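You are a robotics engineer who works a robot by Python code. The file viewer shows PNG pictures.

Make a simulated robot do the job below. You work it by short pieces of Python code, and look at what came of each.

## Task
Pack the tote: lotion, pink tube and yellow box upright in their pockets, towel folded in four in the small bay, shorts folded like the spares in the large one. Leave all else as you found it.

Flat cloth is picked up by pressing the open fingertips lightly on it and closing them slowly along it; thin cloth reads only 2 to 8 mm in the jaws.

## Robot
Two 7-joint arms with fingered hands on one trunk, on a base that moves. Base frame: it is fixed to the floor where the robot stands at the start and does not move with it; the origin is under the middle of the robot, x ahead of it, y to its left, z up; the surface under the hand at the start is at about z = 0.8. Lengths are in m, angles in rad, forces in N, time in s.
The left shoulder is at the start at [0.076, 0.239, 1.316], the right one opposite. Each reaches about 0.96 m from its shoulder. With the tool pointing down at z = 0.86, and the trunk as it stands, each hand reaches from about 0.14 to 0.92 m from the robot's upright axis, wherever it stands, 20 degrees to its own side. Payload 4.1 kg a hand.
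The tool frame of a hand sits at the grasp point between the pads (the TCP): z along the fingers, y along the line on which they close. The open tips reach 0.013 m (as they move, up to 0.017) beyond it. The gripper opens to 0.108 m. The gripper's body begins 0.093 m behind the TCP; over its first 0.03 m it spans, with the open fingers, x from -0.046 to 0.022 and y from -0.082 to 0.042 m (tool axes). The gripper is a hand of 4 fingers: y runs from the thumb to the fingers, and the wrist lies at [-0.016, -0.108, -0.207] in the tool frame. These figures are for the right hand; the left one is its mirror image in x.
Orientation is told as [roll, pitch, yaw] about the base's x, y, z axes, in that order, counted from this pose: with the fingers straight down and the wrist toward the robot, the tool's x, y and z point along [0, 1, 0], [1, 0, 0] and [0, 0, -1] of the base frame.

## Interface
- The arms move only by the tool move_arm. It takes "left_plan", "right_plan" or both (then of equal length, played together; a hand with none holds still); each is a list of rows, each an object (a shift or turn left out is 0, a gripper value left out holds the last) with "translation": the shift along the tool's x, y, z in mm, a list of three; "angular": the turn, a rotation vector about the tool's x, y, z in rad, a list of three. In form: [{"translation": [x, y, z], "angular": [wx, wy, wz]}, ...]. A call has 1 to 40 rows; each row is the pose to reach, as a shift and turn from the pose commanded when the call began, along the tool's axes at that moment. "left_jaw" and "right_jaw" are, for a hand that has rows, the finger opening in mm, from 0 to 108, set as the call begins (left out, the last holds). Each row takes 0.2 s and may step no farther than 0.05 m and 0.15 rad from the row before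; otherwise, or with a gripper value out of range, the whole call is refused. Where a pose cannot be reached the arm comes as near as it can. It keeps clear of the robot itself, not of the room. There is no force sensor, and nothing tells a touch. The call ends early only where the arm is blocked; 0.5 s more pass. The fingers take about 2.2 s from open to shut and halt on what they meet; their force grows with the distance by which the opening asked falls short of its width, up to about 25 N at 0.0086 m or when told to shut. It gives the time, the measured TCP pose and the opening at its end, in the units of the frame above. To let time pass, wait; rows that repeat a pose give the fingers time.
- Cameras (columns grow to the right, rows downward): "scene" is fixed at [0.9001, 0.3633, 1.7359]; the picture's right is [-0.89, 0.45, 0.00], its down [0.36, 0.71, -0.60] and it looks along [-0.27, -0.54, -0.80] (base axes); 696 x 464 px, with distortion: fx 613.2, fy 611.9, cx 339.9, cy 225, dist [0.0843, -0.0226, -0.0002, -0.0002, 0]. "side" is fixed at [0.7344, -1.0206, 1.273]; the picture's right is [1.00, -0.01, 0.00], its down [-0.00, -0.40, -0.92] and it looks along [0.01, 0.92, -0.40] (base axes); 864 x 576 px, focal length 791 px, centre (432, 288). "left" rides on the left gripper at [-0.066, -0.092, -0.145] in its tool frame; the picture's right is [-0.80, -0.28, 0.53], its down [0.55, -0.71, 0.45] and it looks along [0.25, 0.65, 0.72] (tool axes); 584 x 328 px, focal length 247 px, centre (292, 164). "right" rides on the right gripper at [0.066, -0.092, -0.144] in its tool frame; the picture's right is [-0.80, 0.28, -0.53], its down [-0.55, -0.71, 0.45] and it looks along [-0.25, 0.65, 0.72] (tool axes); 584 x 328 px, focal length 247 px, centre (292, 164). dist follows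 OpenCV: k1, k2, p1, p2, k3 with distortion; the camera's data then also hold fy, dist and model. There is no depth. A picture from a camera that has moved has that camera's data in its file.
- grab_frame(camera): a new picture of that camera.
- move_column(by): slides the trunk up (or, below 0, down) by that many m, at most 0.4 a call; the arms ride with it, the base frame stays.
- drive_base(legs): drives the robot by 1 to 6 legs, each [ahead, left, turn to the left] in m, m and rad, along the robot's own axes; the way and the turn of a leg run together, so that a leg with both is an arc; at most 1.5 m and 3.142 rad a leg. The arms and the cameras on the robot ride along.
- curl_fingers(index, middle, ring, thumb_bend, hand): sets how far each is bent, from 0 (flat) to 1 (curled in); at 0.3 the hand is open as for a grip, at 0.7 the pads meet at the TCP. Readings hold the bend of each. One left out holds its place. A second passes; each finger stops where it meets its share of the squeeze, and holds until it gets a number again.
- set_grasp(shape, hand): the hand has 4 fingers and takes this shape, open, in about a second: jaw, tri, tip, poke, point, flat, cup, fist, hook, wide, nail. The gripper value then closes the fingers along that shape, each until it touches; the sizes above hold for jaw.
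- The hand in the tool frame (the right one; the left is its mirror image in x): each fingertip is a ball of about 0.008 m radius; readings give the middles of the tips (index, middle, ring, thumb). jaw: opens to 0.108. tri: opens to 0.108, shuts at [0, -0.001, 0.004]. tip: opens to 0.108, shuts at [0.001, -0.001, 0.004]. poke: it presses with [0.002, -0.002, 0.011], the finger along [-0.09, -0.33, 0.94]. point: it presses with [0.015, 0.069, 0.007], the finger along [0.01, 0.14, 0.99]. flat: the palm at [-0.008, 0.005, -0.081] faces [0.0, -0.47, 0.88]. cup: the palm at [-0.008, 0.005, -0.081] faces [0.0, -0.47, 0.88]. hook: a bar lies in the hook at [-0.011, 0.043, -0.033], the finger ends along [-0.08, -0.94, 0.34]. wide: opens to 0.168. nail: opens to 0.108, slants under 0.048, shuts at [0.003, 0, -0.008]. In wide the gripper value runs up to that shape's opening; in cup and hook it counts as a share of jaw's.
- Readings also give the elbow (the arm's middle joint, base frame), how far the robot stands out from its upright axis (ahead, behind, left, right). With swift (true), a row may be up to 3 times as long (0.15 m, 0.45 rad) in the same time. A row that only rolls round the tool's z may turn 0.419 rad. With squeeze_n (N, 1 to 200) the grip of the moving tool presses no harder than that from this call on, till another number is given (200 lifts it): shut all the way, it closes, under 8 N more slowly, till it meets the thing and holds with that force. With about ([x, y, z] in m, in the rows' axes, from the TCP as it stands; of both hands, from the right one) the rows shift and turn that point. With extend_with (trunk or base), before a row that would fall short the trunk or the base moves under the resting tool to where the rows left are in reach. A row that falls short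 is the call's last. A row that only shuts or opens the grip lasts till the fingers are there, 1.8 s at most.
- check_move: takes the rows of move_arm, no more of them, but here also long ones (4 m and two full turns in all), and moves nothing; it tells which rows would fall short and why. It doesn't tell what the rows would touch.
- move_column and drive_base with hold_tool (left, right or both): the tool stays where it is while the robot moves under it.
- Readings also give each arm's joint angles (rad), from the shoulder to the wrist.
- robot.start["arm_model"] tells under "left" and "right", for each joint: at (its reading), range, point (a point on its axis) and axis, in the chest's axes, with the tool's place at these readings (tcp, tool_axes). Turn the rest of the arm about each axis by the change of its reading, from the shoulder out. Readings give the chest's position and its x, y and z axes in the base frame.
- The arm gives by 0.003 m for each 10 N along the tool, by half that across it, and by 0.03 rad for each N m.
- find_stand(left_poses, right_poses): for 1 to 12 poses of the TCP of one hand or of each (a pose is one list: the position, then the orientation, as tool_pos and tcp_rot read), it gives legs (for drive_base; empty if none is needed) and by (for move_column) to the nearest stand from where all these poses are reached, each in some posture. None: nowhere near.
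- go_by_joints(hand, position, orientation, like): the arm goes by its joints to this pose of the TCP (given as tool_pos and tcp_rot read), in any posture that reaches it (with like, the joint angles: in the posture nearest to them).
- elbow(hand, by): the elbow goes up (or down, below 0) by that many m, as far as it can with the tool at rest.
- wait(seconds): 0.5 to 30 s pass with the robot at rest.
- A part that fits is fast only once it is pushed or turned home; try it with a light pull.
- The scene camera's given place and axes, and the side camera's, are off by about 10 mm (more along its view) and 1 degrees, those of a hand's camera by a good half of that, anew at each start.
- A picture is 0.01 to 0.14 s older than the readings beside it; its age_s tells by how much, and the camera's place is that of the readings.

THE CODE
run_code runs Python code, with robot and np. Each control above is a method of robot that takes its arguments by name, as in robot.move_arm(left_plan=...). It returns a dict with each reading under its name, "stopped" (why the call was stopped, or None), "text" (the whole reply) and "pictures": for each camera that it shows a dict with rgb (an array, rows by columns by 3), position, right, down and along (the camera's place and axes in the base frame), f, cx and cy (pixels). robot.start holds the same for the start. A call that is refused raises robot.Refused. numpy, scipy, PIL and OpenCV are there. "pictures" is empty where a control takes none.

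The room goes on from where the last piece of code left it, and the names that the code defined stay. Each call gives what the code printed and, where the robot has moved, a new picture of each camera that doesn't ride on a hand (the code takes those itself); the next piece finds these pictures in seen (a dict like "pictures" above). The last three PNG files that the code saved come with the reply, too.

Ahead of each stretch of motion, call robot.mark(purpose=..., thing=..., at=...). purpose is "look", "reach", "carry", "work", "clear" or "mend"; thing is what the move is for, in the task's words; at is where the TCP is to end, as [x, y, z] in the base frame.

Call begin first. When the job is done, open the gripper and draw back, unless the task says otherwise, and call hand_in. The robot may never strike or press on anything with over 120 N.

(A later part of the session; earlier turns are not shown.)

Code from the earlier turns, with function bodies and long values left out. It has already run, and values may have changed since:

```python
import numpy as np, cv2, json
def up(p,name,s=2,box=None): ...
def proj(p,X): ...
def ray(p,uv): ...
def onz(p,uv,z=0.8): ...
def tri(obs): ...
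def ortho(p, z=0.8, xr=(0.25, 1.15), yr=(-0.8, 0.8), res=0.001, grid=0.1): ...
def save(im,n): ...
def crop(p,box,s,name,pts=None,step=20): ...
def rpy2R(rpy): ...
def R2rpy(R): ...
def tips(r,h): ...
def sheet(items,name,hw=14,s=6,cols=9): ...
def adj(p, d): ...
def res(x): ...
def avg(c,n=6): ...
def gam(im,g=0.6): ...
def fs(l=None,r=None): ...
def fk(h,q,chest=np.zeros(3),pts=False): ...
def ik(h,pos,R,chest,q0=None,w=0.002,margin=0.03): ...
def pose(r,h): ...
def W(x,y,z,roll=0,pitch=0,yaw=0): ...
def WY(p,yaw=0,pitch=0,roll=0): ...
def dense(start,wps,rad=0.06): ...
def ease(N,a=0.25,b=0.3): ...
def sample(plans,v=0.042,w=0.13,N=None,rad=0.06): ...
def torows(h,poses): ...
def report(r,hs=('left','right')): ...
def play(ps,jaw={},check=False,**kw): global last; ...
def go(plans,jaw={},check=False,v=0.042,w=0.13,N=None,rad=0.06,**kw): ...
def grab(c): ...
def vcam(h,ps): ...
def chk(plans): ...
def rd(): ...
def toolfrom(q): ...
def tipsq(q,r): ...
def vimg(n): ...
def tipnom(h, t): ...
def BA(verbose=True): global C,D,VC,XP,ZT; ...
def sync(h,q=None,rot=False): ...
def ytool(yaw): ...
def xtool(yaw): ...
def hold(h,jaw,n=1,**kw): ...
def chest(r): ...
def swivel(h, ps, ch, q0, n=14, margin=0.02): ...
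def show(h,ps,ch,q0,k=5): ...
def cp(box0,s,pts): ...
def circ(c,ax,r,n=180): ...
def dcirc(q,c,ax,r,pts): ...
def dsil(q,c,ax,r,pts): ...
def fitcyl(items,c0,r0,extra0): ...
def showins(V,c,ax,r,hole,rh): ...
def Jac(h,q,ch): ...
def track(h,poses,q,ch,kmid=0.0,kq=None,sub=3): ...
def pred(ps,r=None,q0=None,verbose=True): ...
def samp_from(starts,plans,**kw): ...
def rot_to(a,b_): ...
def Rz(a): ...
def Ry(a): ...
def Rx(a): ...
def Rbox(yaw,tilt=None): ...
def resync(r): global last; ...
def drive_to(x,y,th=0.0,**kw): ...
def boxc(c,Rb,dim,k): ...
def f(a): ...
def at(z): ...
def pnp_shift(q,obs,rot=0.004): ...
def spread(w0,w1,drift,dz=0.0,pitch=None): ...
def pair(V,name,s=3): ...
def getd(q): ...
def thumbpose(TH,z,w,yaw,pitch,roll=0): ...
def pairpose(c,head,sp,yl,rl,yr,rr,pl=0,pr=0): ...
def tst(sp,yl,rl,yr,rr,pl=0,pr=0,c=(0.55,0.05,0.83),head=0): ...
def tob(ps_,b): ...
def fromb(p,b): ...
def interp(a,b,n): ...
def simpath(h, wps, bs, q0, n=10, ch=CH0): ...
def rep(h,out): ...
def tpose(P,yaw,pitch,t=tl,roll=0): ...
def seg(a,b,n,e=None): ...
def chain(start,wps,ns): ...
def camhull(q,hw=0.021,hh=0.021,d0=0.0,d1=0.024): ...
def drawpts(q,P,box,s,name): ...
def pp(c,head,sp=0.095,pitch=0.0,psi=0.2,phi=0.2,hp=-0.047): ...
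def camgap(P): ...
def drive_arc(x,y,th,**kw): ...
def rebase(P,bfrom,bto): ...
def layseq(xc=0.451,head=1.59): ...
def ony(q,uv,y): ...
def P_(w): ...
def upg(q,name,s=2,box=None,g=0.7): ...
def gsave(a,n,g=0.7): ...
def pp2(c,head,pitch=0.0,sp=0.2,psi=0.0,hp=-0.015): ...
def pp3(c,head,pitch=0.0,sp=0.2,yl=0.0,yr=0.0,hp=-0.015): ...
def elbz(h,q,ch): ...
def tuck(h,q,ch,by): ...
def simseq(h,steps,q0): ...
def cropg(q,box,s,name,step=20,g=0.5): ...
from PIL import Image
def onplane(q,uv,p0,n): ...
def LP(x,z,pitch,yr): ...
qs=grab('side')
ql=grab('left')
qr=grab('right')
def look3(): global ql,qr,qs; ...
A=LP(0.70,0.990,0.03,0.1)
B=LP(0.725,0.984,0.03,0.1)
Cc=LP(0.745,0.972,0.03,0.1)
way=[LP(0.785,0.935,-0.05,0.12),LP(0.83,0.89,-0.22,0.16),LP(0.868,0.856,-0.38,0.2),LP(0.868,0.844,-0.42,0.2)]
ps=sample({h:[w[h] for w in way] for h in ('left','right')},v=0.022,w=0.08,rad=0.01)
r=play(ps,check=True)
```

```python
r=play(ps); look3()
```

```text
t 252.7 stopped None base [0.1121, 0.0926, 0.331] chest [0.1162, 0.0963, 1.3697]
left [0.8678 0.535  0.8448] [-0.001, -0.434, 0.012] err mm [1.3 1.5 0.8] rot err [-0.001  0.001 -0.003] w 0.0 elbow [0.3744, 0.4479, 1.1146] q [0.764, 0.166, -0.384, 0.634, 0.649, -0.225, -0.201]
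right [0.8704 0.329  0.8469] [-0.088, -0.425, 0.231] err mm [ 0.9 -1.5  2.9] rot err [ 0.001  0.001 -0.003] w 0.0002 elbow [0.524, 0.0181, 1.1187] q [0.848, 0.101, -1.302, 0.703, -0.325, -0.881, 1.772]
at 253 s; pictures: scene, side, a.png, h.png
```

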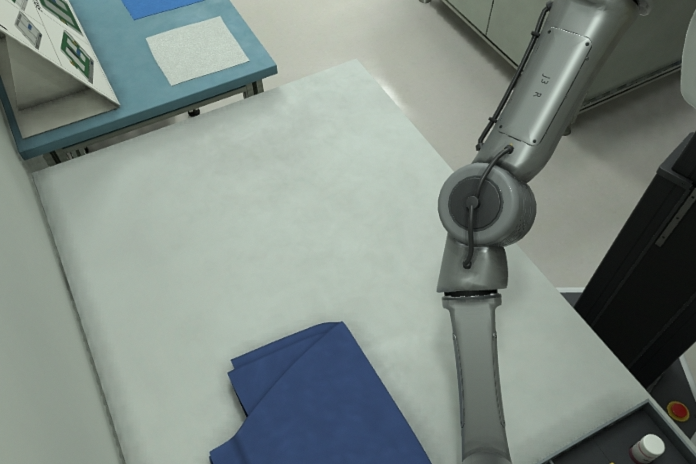

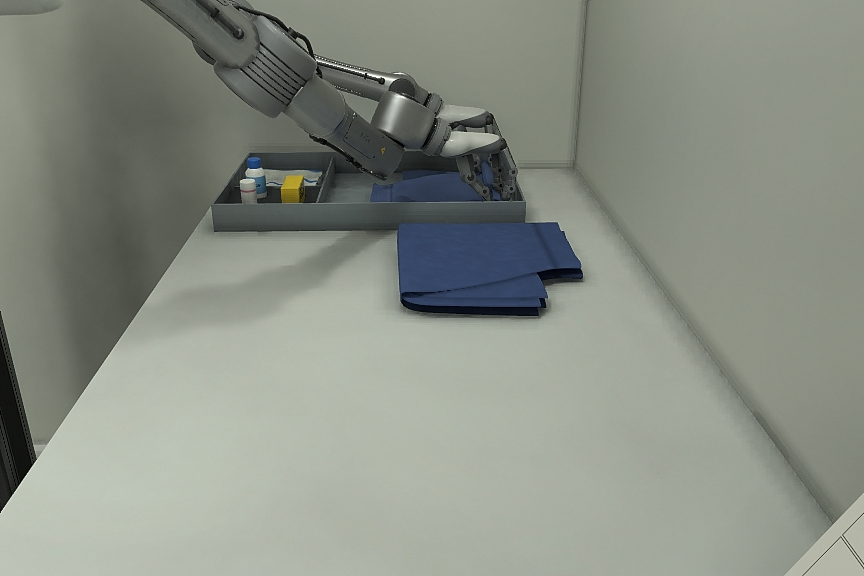

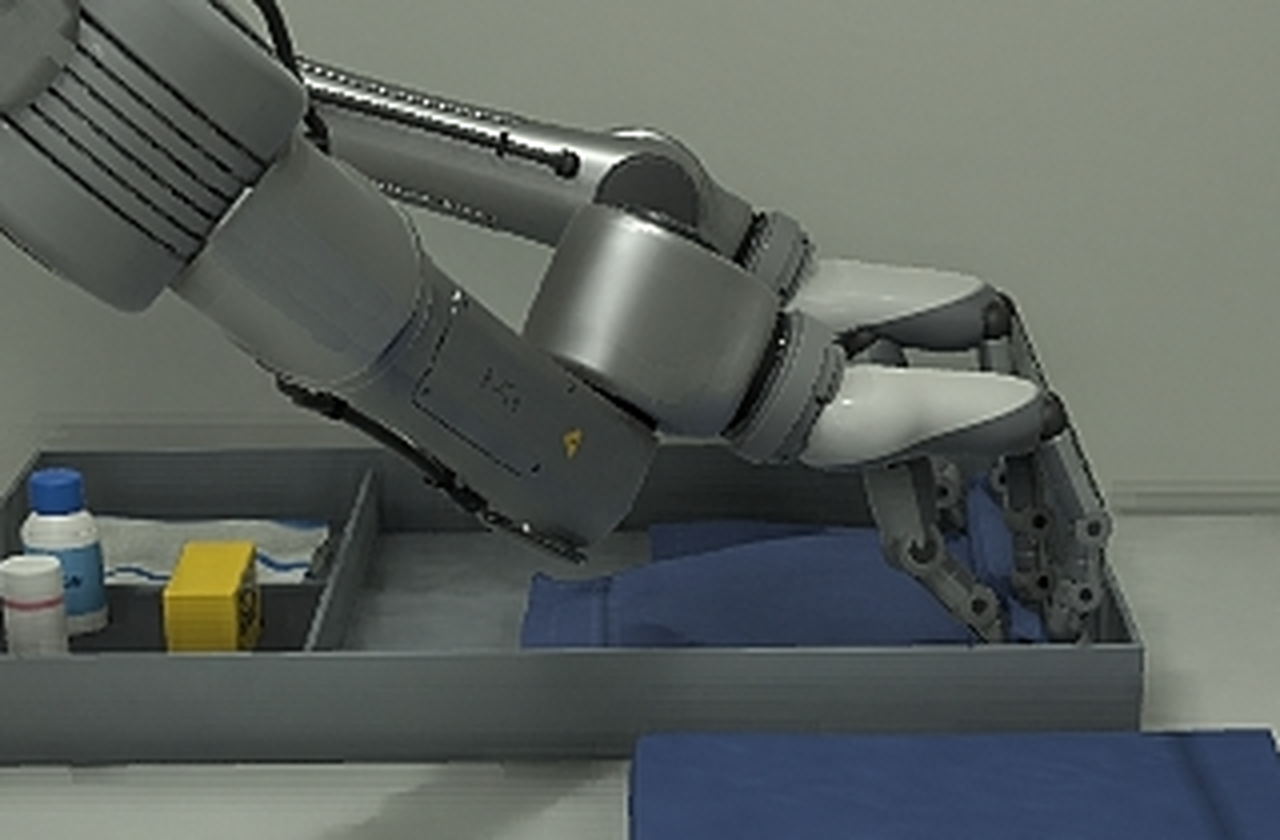

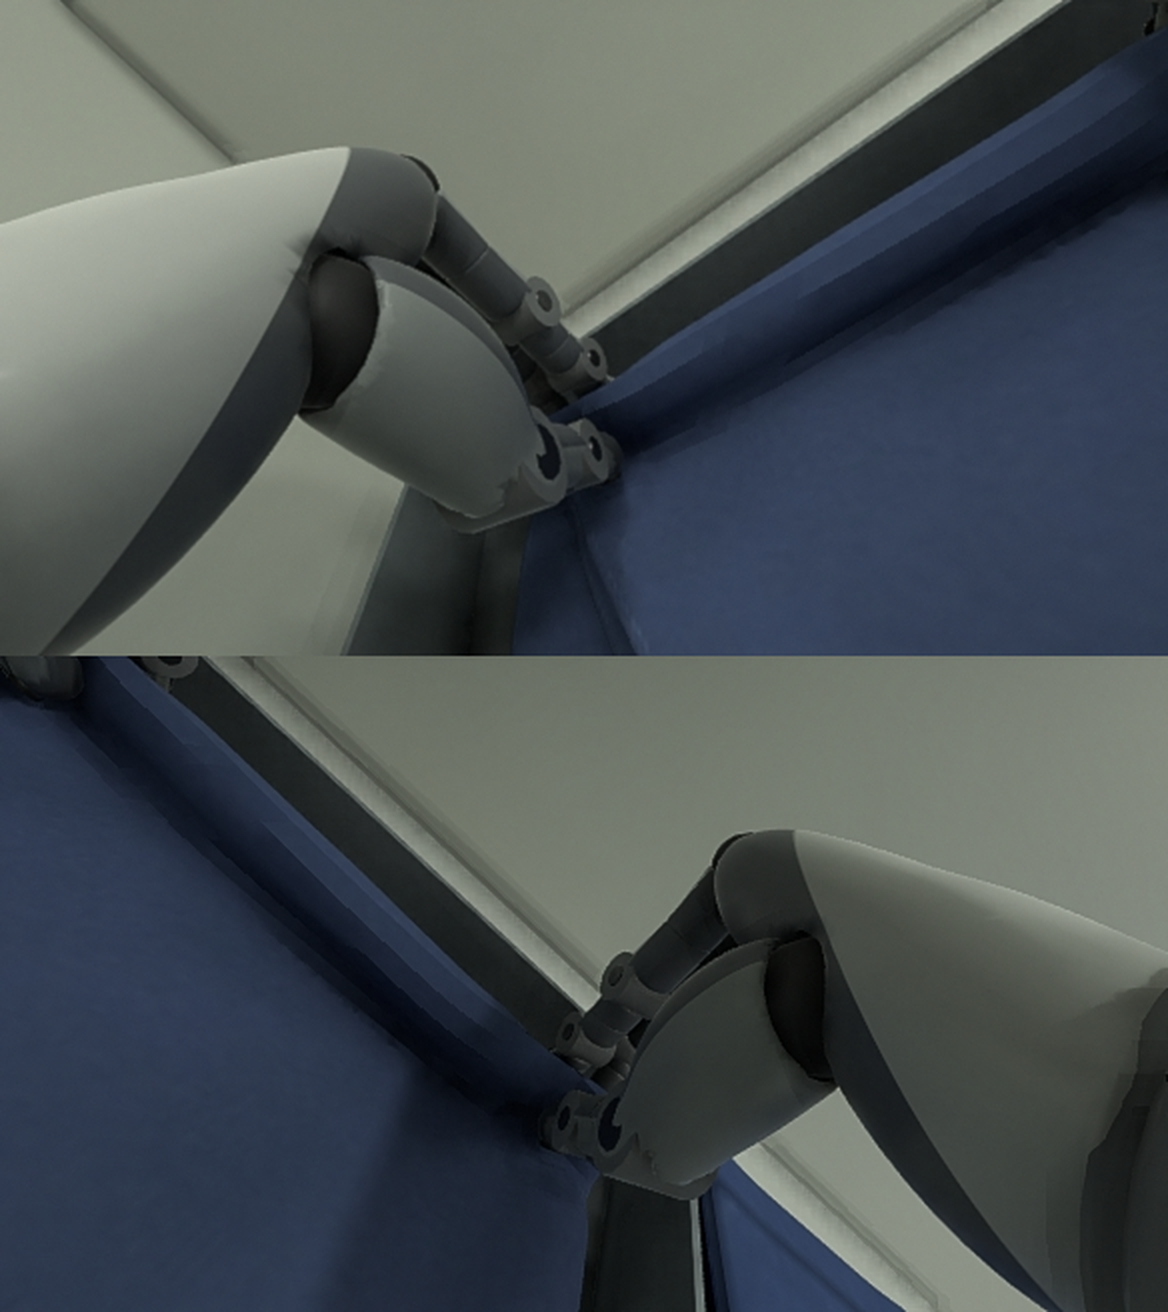

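```python
print(onz(qs,(373,184),0.81).round(3),onz(qs,(403,171),0.81).round(3))
robot.mark(purpose='clear',thing='shorts',at=[0.81,0.432,0.97])
tr=[(0.864,0.844,-0.42),(0.859,0.844,-0.42),(0.855,0.846,-0.42),(0.854,0.851,-0.42),(0.854,0.863,-0.41),(0.853,0.882,-0.38),(0.848,0.905,-0.32),(0.838,0.930,-0.24),(0.826,0.952,-0.16),(0.816,0.966,-0.10),(0.811,0.972,-0.08)]
rows=[LP(x,z,p,0.2) for x,z,p in tr]
ps={h:[w[h] for w in rows] for h in ('left','right')}
r=play(ps,check=True)
if 'every row is in reach' in r['text']:
    r=play(ps,{'left':26,'right':26}); look3()
```

```text
[0.629 0.509 0.81 ] [0.687 0.603 0.81 ]
11 rows: every row is in reach
left fingertips at the last pose, as now bent (base frame): [[0.813, 0.525, 0.967], [0.814, 0.545, 0.965], [0.811, 0.562, 0.97], [0.794, 0.534, 0.966]]
right fingertips at the last pose, as now bent (base frame): [[0.81, 0.338, 0.971], [0.818, 0.318, 0.97], [0.82, 0.303, 0.975], [0.795, 0.325, 0.969]]
t 256.1 stopped None base [0.1121, 0.0926, 0.331] chest [0.1166, 0.0964, 1.3697]
left [0.8107 0.5336 0.9699] [0.002, -0.094, 0.009] err mm [ 1.2  0.1 -2.1] rot err [ 0.002  0.001 -0.006] w 0.026 elbow [0.3475, 0.4891, 1.1081] q [0.705, 0.265, -0.293, 1.251, 0.407, -1.089, 0.086]
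right [0.813  0.3292 0.9746] [-0.018, -0.098, 0.222] err mm [ 0.5 -1.3  2.6] rot err [-0.001 -0.005  0.006] w 0.0273 elbow [0.5762, -0.0337, 1.1568] q [0.911, 0.288, -1.08, 1.374, 0.202, -1.349, 1.323]
at 256 s; pictures: scene, side, a.png, h.png
```

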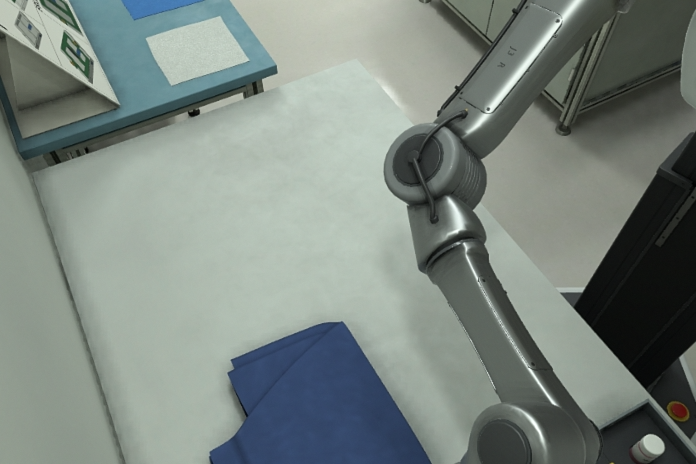

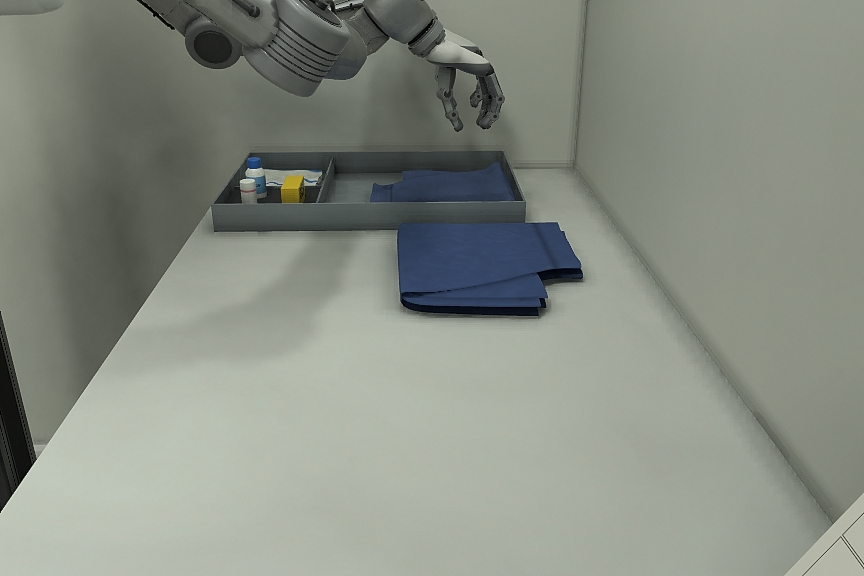

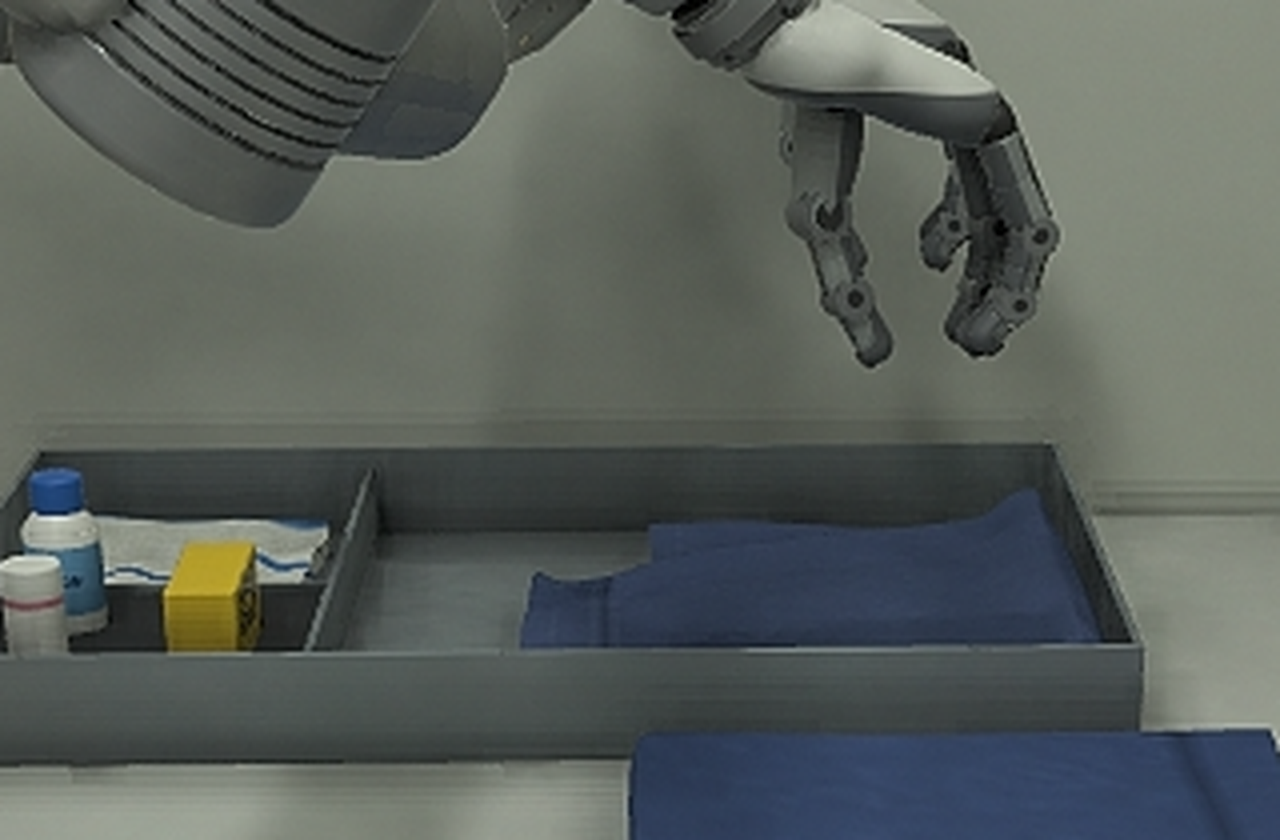

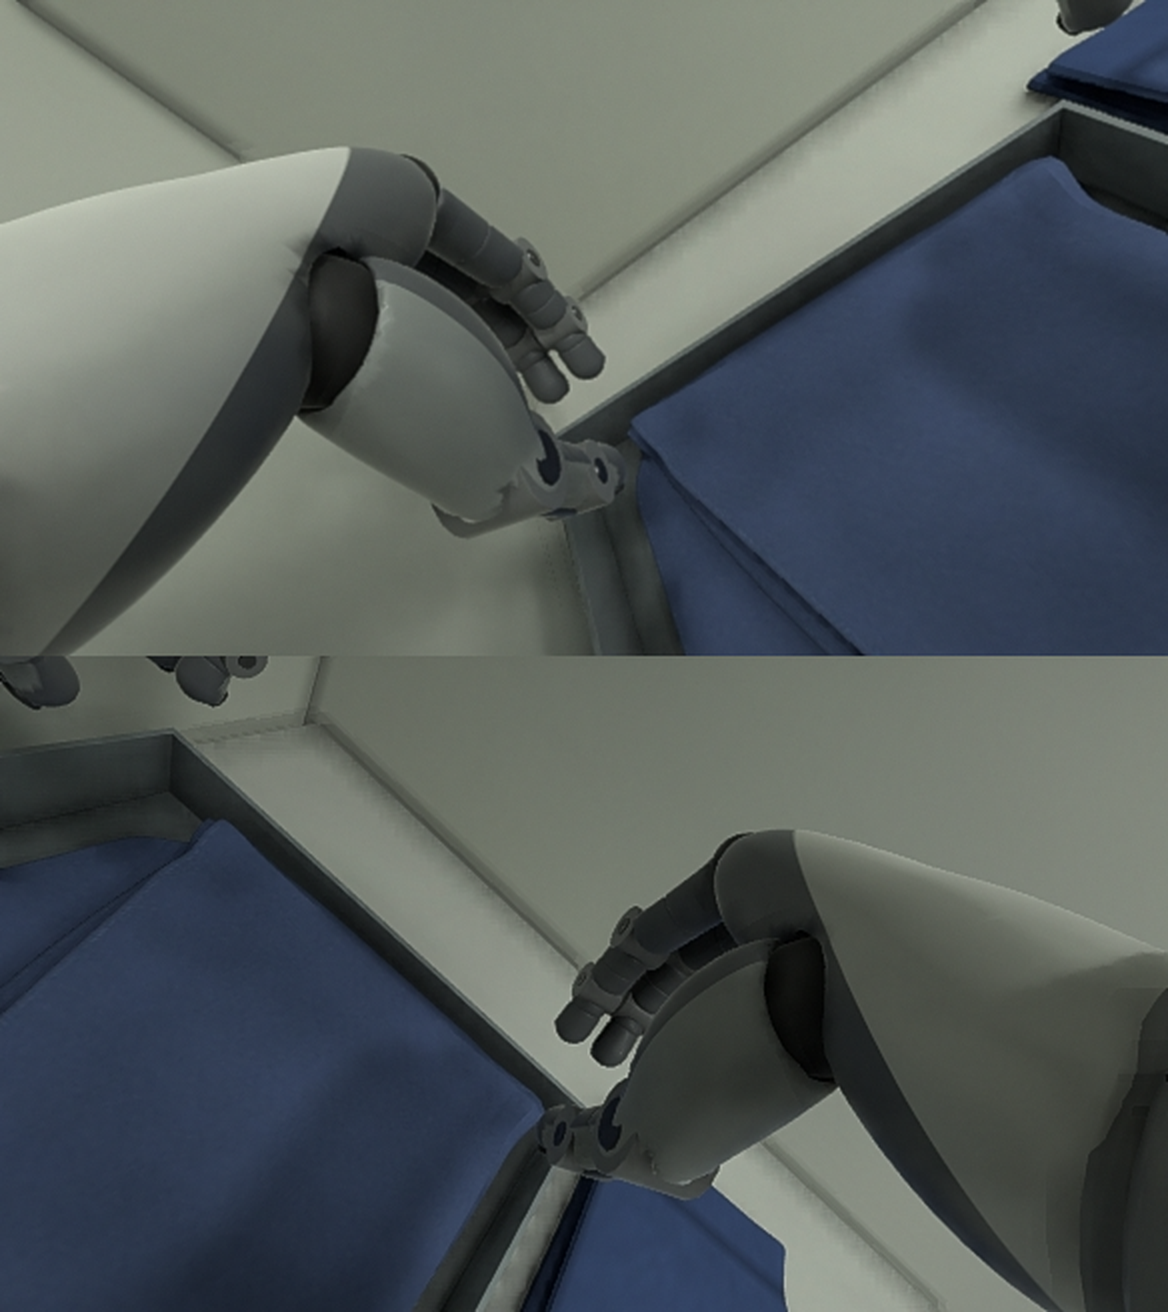

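```python
print('fold hip',tri([(ql,(317,209)),(qr,(110,82))]), tri([(ql,(317,209)),(qr,(110,82)),(qs,(498,162))]))
print('fold seam',tri([(ql,(525,78.5)),(qr,(271,226))]))
print('rim corner near',onz(ql,(531,52),0.848).round(3),'far',onz(qr,(87,38),0.848).round(3))
for uv in [(360,184),(400,156),(450,124),(490,97)]:
    print(uv,onz(ql,uv,0.825).round(3),onz(ql,uv,0.835).round(3))
Image.fromarray(qs['rgb'][130:330,330:600]).resize((1350,1000),Image.LANCZOS).save('a.png')
Image.fromarray(ql['rgb'][20:328,260:584]).resize((1296,1232),Image.LANCZOS).save('b.png')
Image.fromarray(qr['rgb'][20:328,0:324]).resize((1296,1232),Image.LANCZOS).save('c.png')
```

```text
fold hip (array([0.8796, 0.5576, 0.8461]), [array([0., 0.]), array([ 0.1, -0. ])]) (array([0.8833, 0.5602, 0.8407]), [array([-0.5,  0.4]), array([0.7, 0.8]), array([ 0. , -0.2])])
fold seam (array([0.8825, 0.3017, 0.8466]), [array([-0.4, -0.5]), array([-0.3,  0.4])])
rim corner near [0.905 0.276 0.848] far [0.902 0.62  0.848]
(360, 184) [0.893 0.498 0.825] [0.886 0.497 0.835]
(400, 156) [0.897 0.438 0.825] [0.89  0.439 0.835]
(450, 124) [0.898 0.372 0.825] [0.891 0.376 0.835]
(490, 97) [0.901 0.323 0.825] [0.894 0.328 0.835]
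at 256 s; pictures: a.png, b.png, c.png
```

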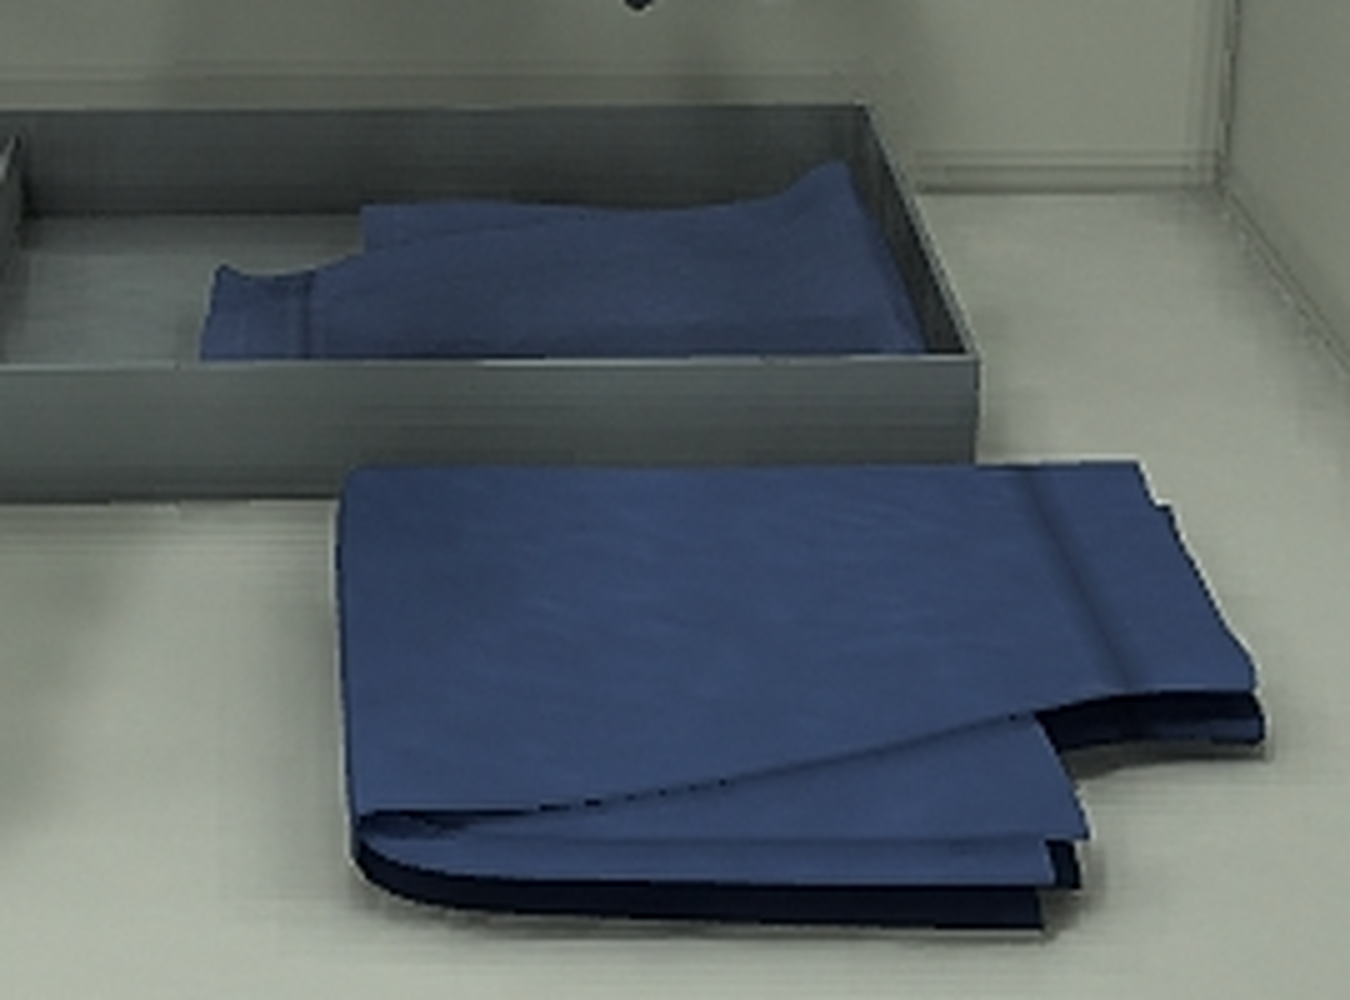

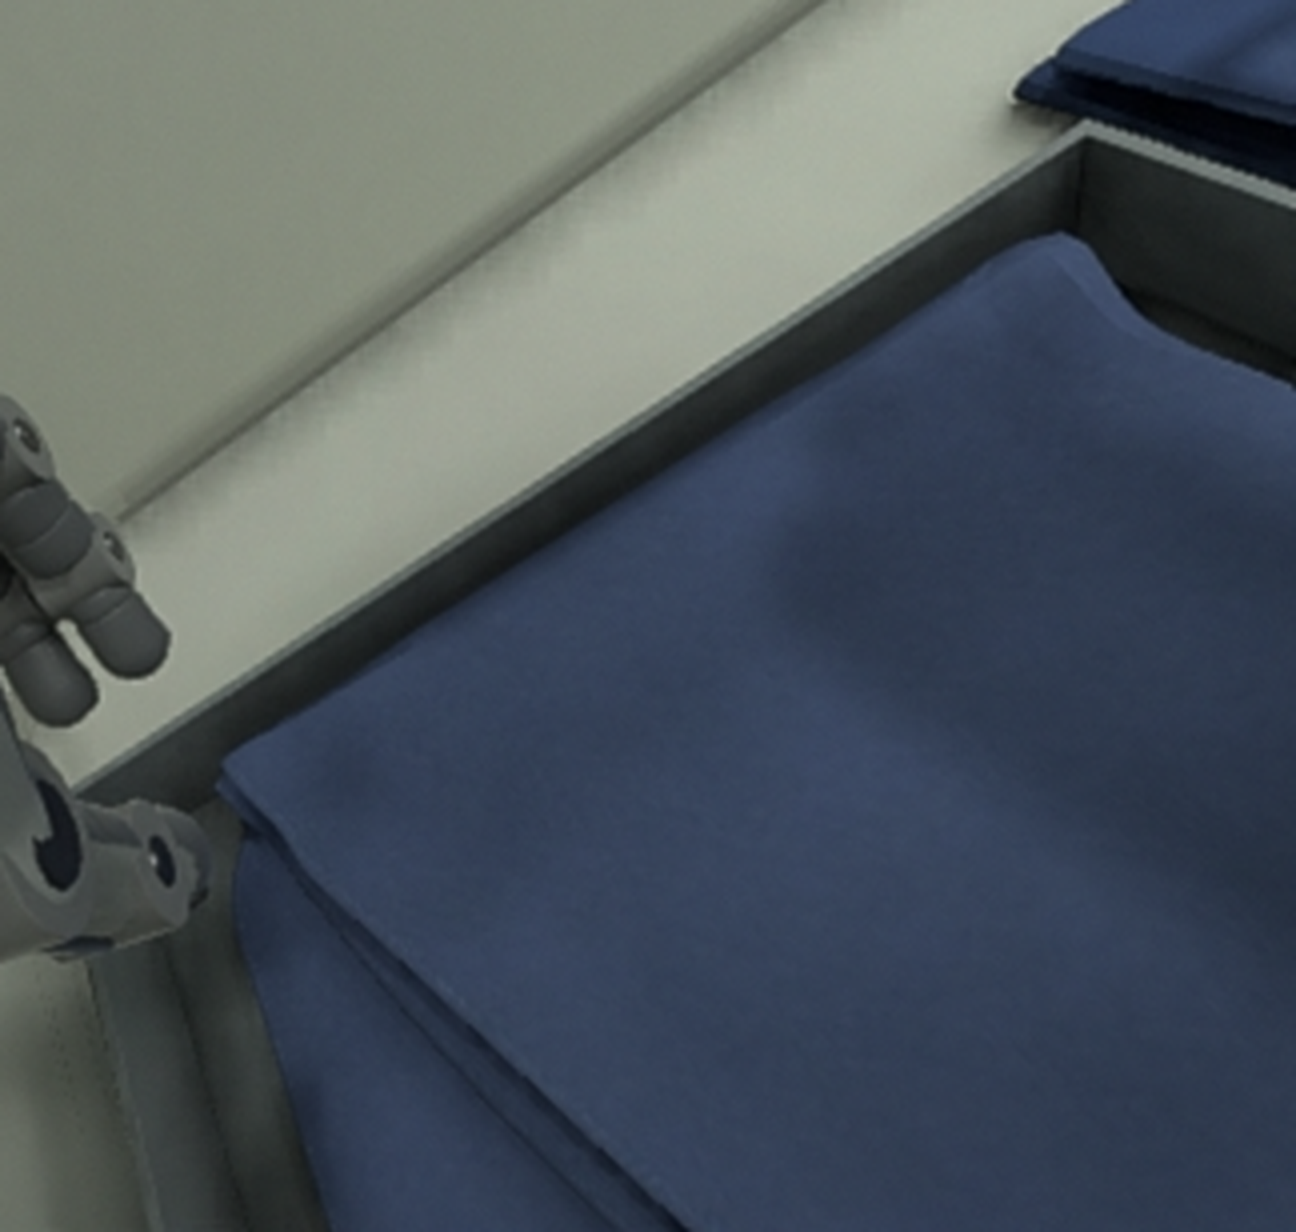

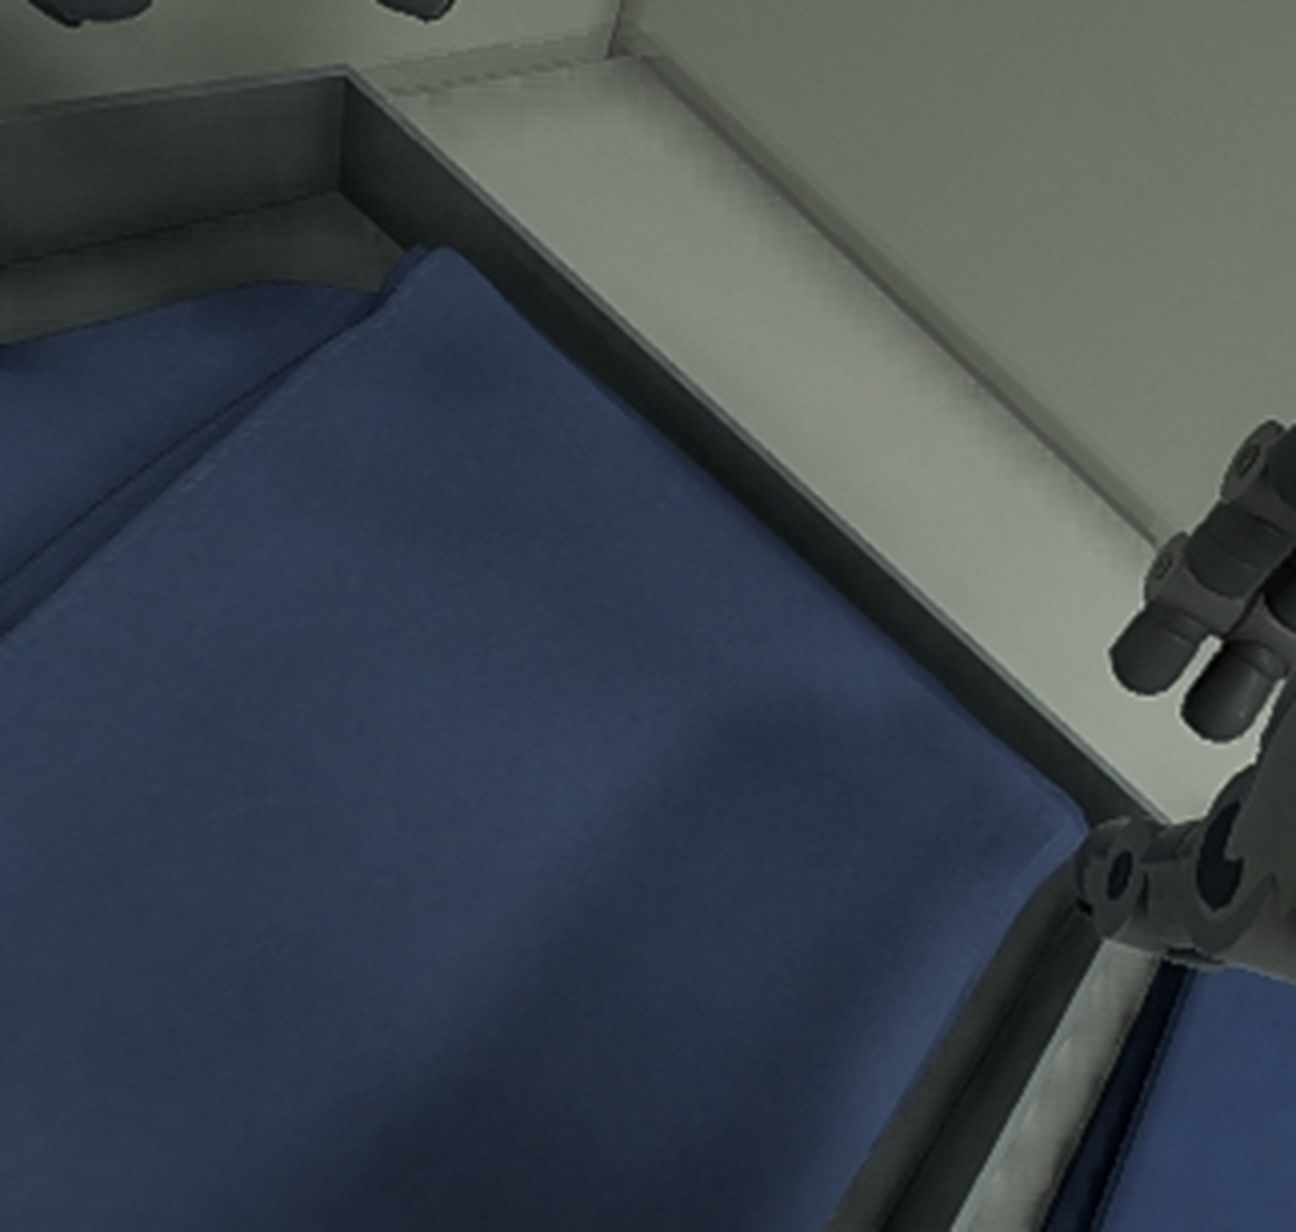

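```python
def LP2(x,z,pitch,yr=0.1): return pp3([x,0.432,z],0.015,pitch,sp=0.21,yl=0,yr=yr)
way=[LP2(0.838,0.90,-0.22,0.15),LP2(0.852,0.852,-0.3),LP2(0.863,0.832,-0.32),LP2(0.864,0.823,-0.32)]
print([round(camgap(w),3) for w in way])
ps=sample({h:[w[h] for w in way] for h in ('left','right')},v=0.026,w=0.08,rad=0.01)
r=play(ps,check=True)
for y in (0.2,0.28): print(ony(qs,(385,180),y))
```

```text
[np.float64(0.049), np.float64(0.043), np.float64(0.043), np.float64(0.043)]
8 rows: left hand would fall short: row 8 (row 8: the arm is stretched; short by 0.003 m and 0.0 rad; another posture of the arm reaches the last pose; with extend_with the robot looks for a place from which the rows are in reach)
left fingertips at the last pose, as now bent (base frame): [[0.884, 0.531, 0.825], [0.884, 0.549, 0.825], [0.883, 0.566, 0.829], [0.844, 0.539, 0.812]]
right fingertips at the last pose, as now bent (base frame): [[0.885, 0.337, 0.828], [0.888, 0.319, 0.829], [0.889, 0.301, 0.833], [0.848, 0.323, 0.816]]
[0.6692 0.2    0.9097]
[0.6651 0.28   0.886 ]
at 256 s; pictures: scene, side
```

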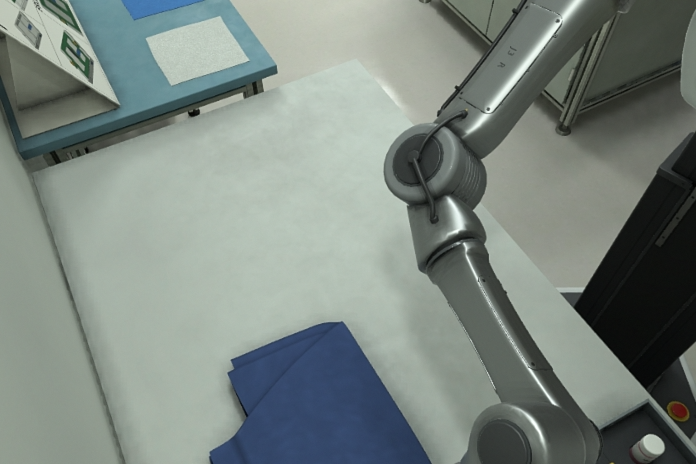

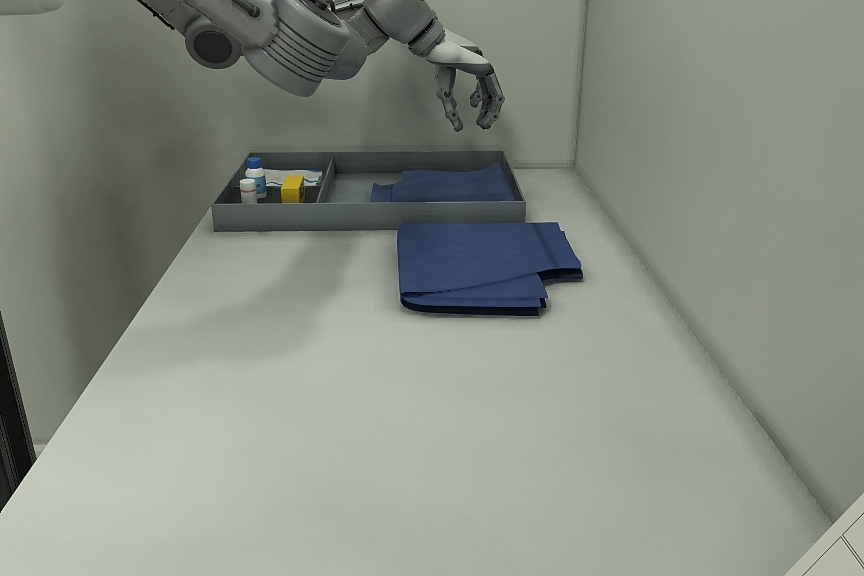

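```python
way=[LP2(0.832,0.90,-0.2,0.15),LP2(0.846,0.852,-0.27),LP2(0.856,0.832,-0.29),LP2(0.857,0.823,-0.29)]
ps=sample({h:[w[h] for w in way] for h in ('left','right')},v=0.024,w=0.08,rad=0.01)
r=play(ps,check=True)
if 'every row is in reach' in r['text']:
    robot.mark(purpose='work',thing='shorts',at=[0.857,0.432,0.823])
    r=play(ps,{'left':8,'right':8})
    ql1=grab('left'); qr1=grab('right')
    Image.fromarray(np.vstack([ql1['rgb'],qr1['rgb']])).resize((876,984),Image.LANCZOS).save('p.png')
    robot.mark(purpose='clear',thing='shorts',at=[0.72,0.432,1.03])
    way=[LP2(0.856,0.86,-0.29),LP2(0.83,0.93,-0.2,0.15),LP2(0.72,1.03,-0.05,0.2)]
    ps=sample({h:[w[h] for w in way] for h in ('left','right')},v=0.036,w=0.08,rad=0.03)
    r=play(ps,check=True)
    if 'every row is in reach' in r['text']:
        r=play(ps); look3()
```

```text
9 rows: every row is in reach
left fingertips at the last pose, as now bent (base frame): [[0.877, 0.531, 0.824], [0.877, 0.549, 0.824], [0.876, 0.566, 0.828], [0.837, 0.539, 0.813]]
right fingertips at the last pose, as now bent (base frame): [[0.878, 0.337, 0.827], [0.881, 0.319, 0.828], [0.882, 0.301, 0.833], [0.84, 0.323, 0.816]]
t 258.5 stopped None base [0.1119, 0.0926, 0.331] chest [0.1134, 0.0942, 1.3699]
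left [0.8606 0.5403 0.8244] [0.005, -0.309, 0.01] err mm [5.2 3.3 1.4] rot err [ 0.005 -0.004 -0.003] w 0.0084 elbow [0.4098, 0.4449, 1.1502] q [0.887, 0.147, -0.428, 0.414, 0.836, -0.267, -0.335]
right [0.8591 0.3275 0.8269] [-0.031, -0.309, 0.121] err mm [0.5 0.5 3.9] rot err [-0.    -0.006  0.001] w 0.0095 elbow [0.5211, 0.0384, 1.121] q [0.859, 0.049, -1.272, 0.634, -0.175, -0.88, 1.742]
10 rows: every row is in reach
left fingertips at the last pose, as now bent (base frame): [[0.731, 0.53, 1.026], [0.732, 0.548, 1.025], [0.731, 0.565, 1.03], [0.71, 0.537, 1.025]]
right fingertips at the last pose, as now bent (base frame): [[0.732, 0.337, 1.029], [0.736, 0.319, 1.029], [0.739, 0.303, 1.032], [0.71, 0.324, 1.028]]
t 261.4 stopped None base [0.1121, 0.0926, 0.331] chest [0.1154, 0.0976, 1.3699]
left [0.7183 0.5406 1.0294] [-0.001, -0.066, 0.012] err mm [-0.1  3.6 -0.6] rot err [-0.001 -0.001 -0.003] w 0.0093 elbow [0.2899, 0.5207, 1.0827] q [0.55, 0.354, -0.234, 1.705, 0.431, -1.4, 0.147]
right [0.7241 0.3275 1.032 ] [-0.014, -0.07, 0.215] err mm [2.5 0.5 2. ] rot err [-0.003 -0.007 -0.001] w 0.0093 elbow [0.5668, -0.0376, 1.1364] q [0.859, 0.278, -1.031, 1.71, 0.18, -1.677, 1.344]
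at 261 s; pictures: scene, side, p.png, a.png, h.png
```

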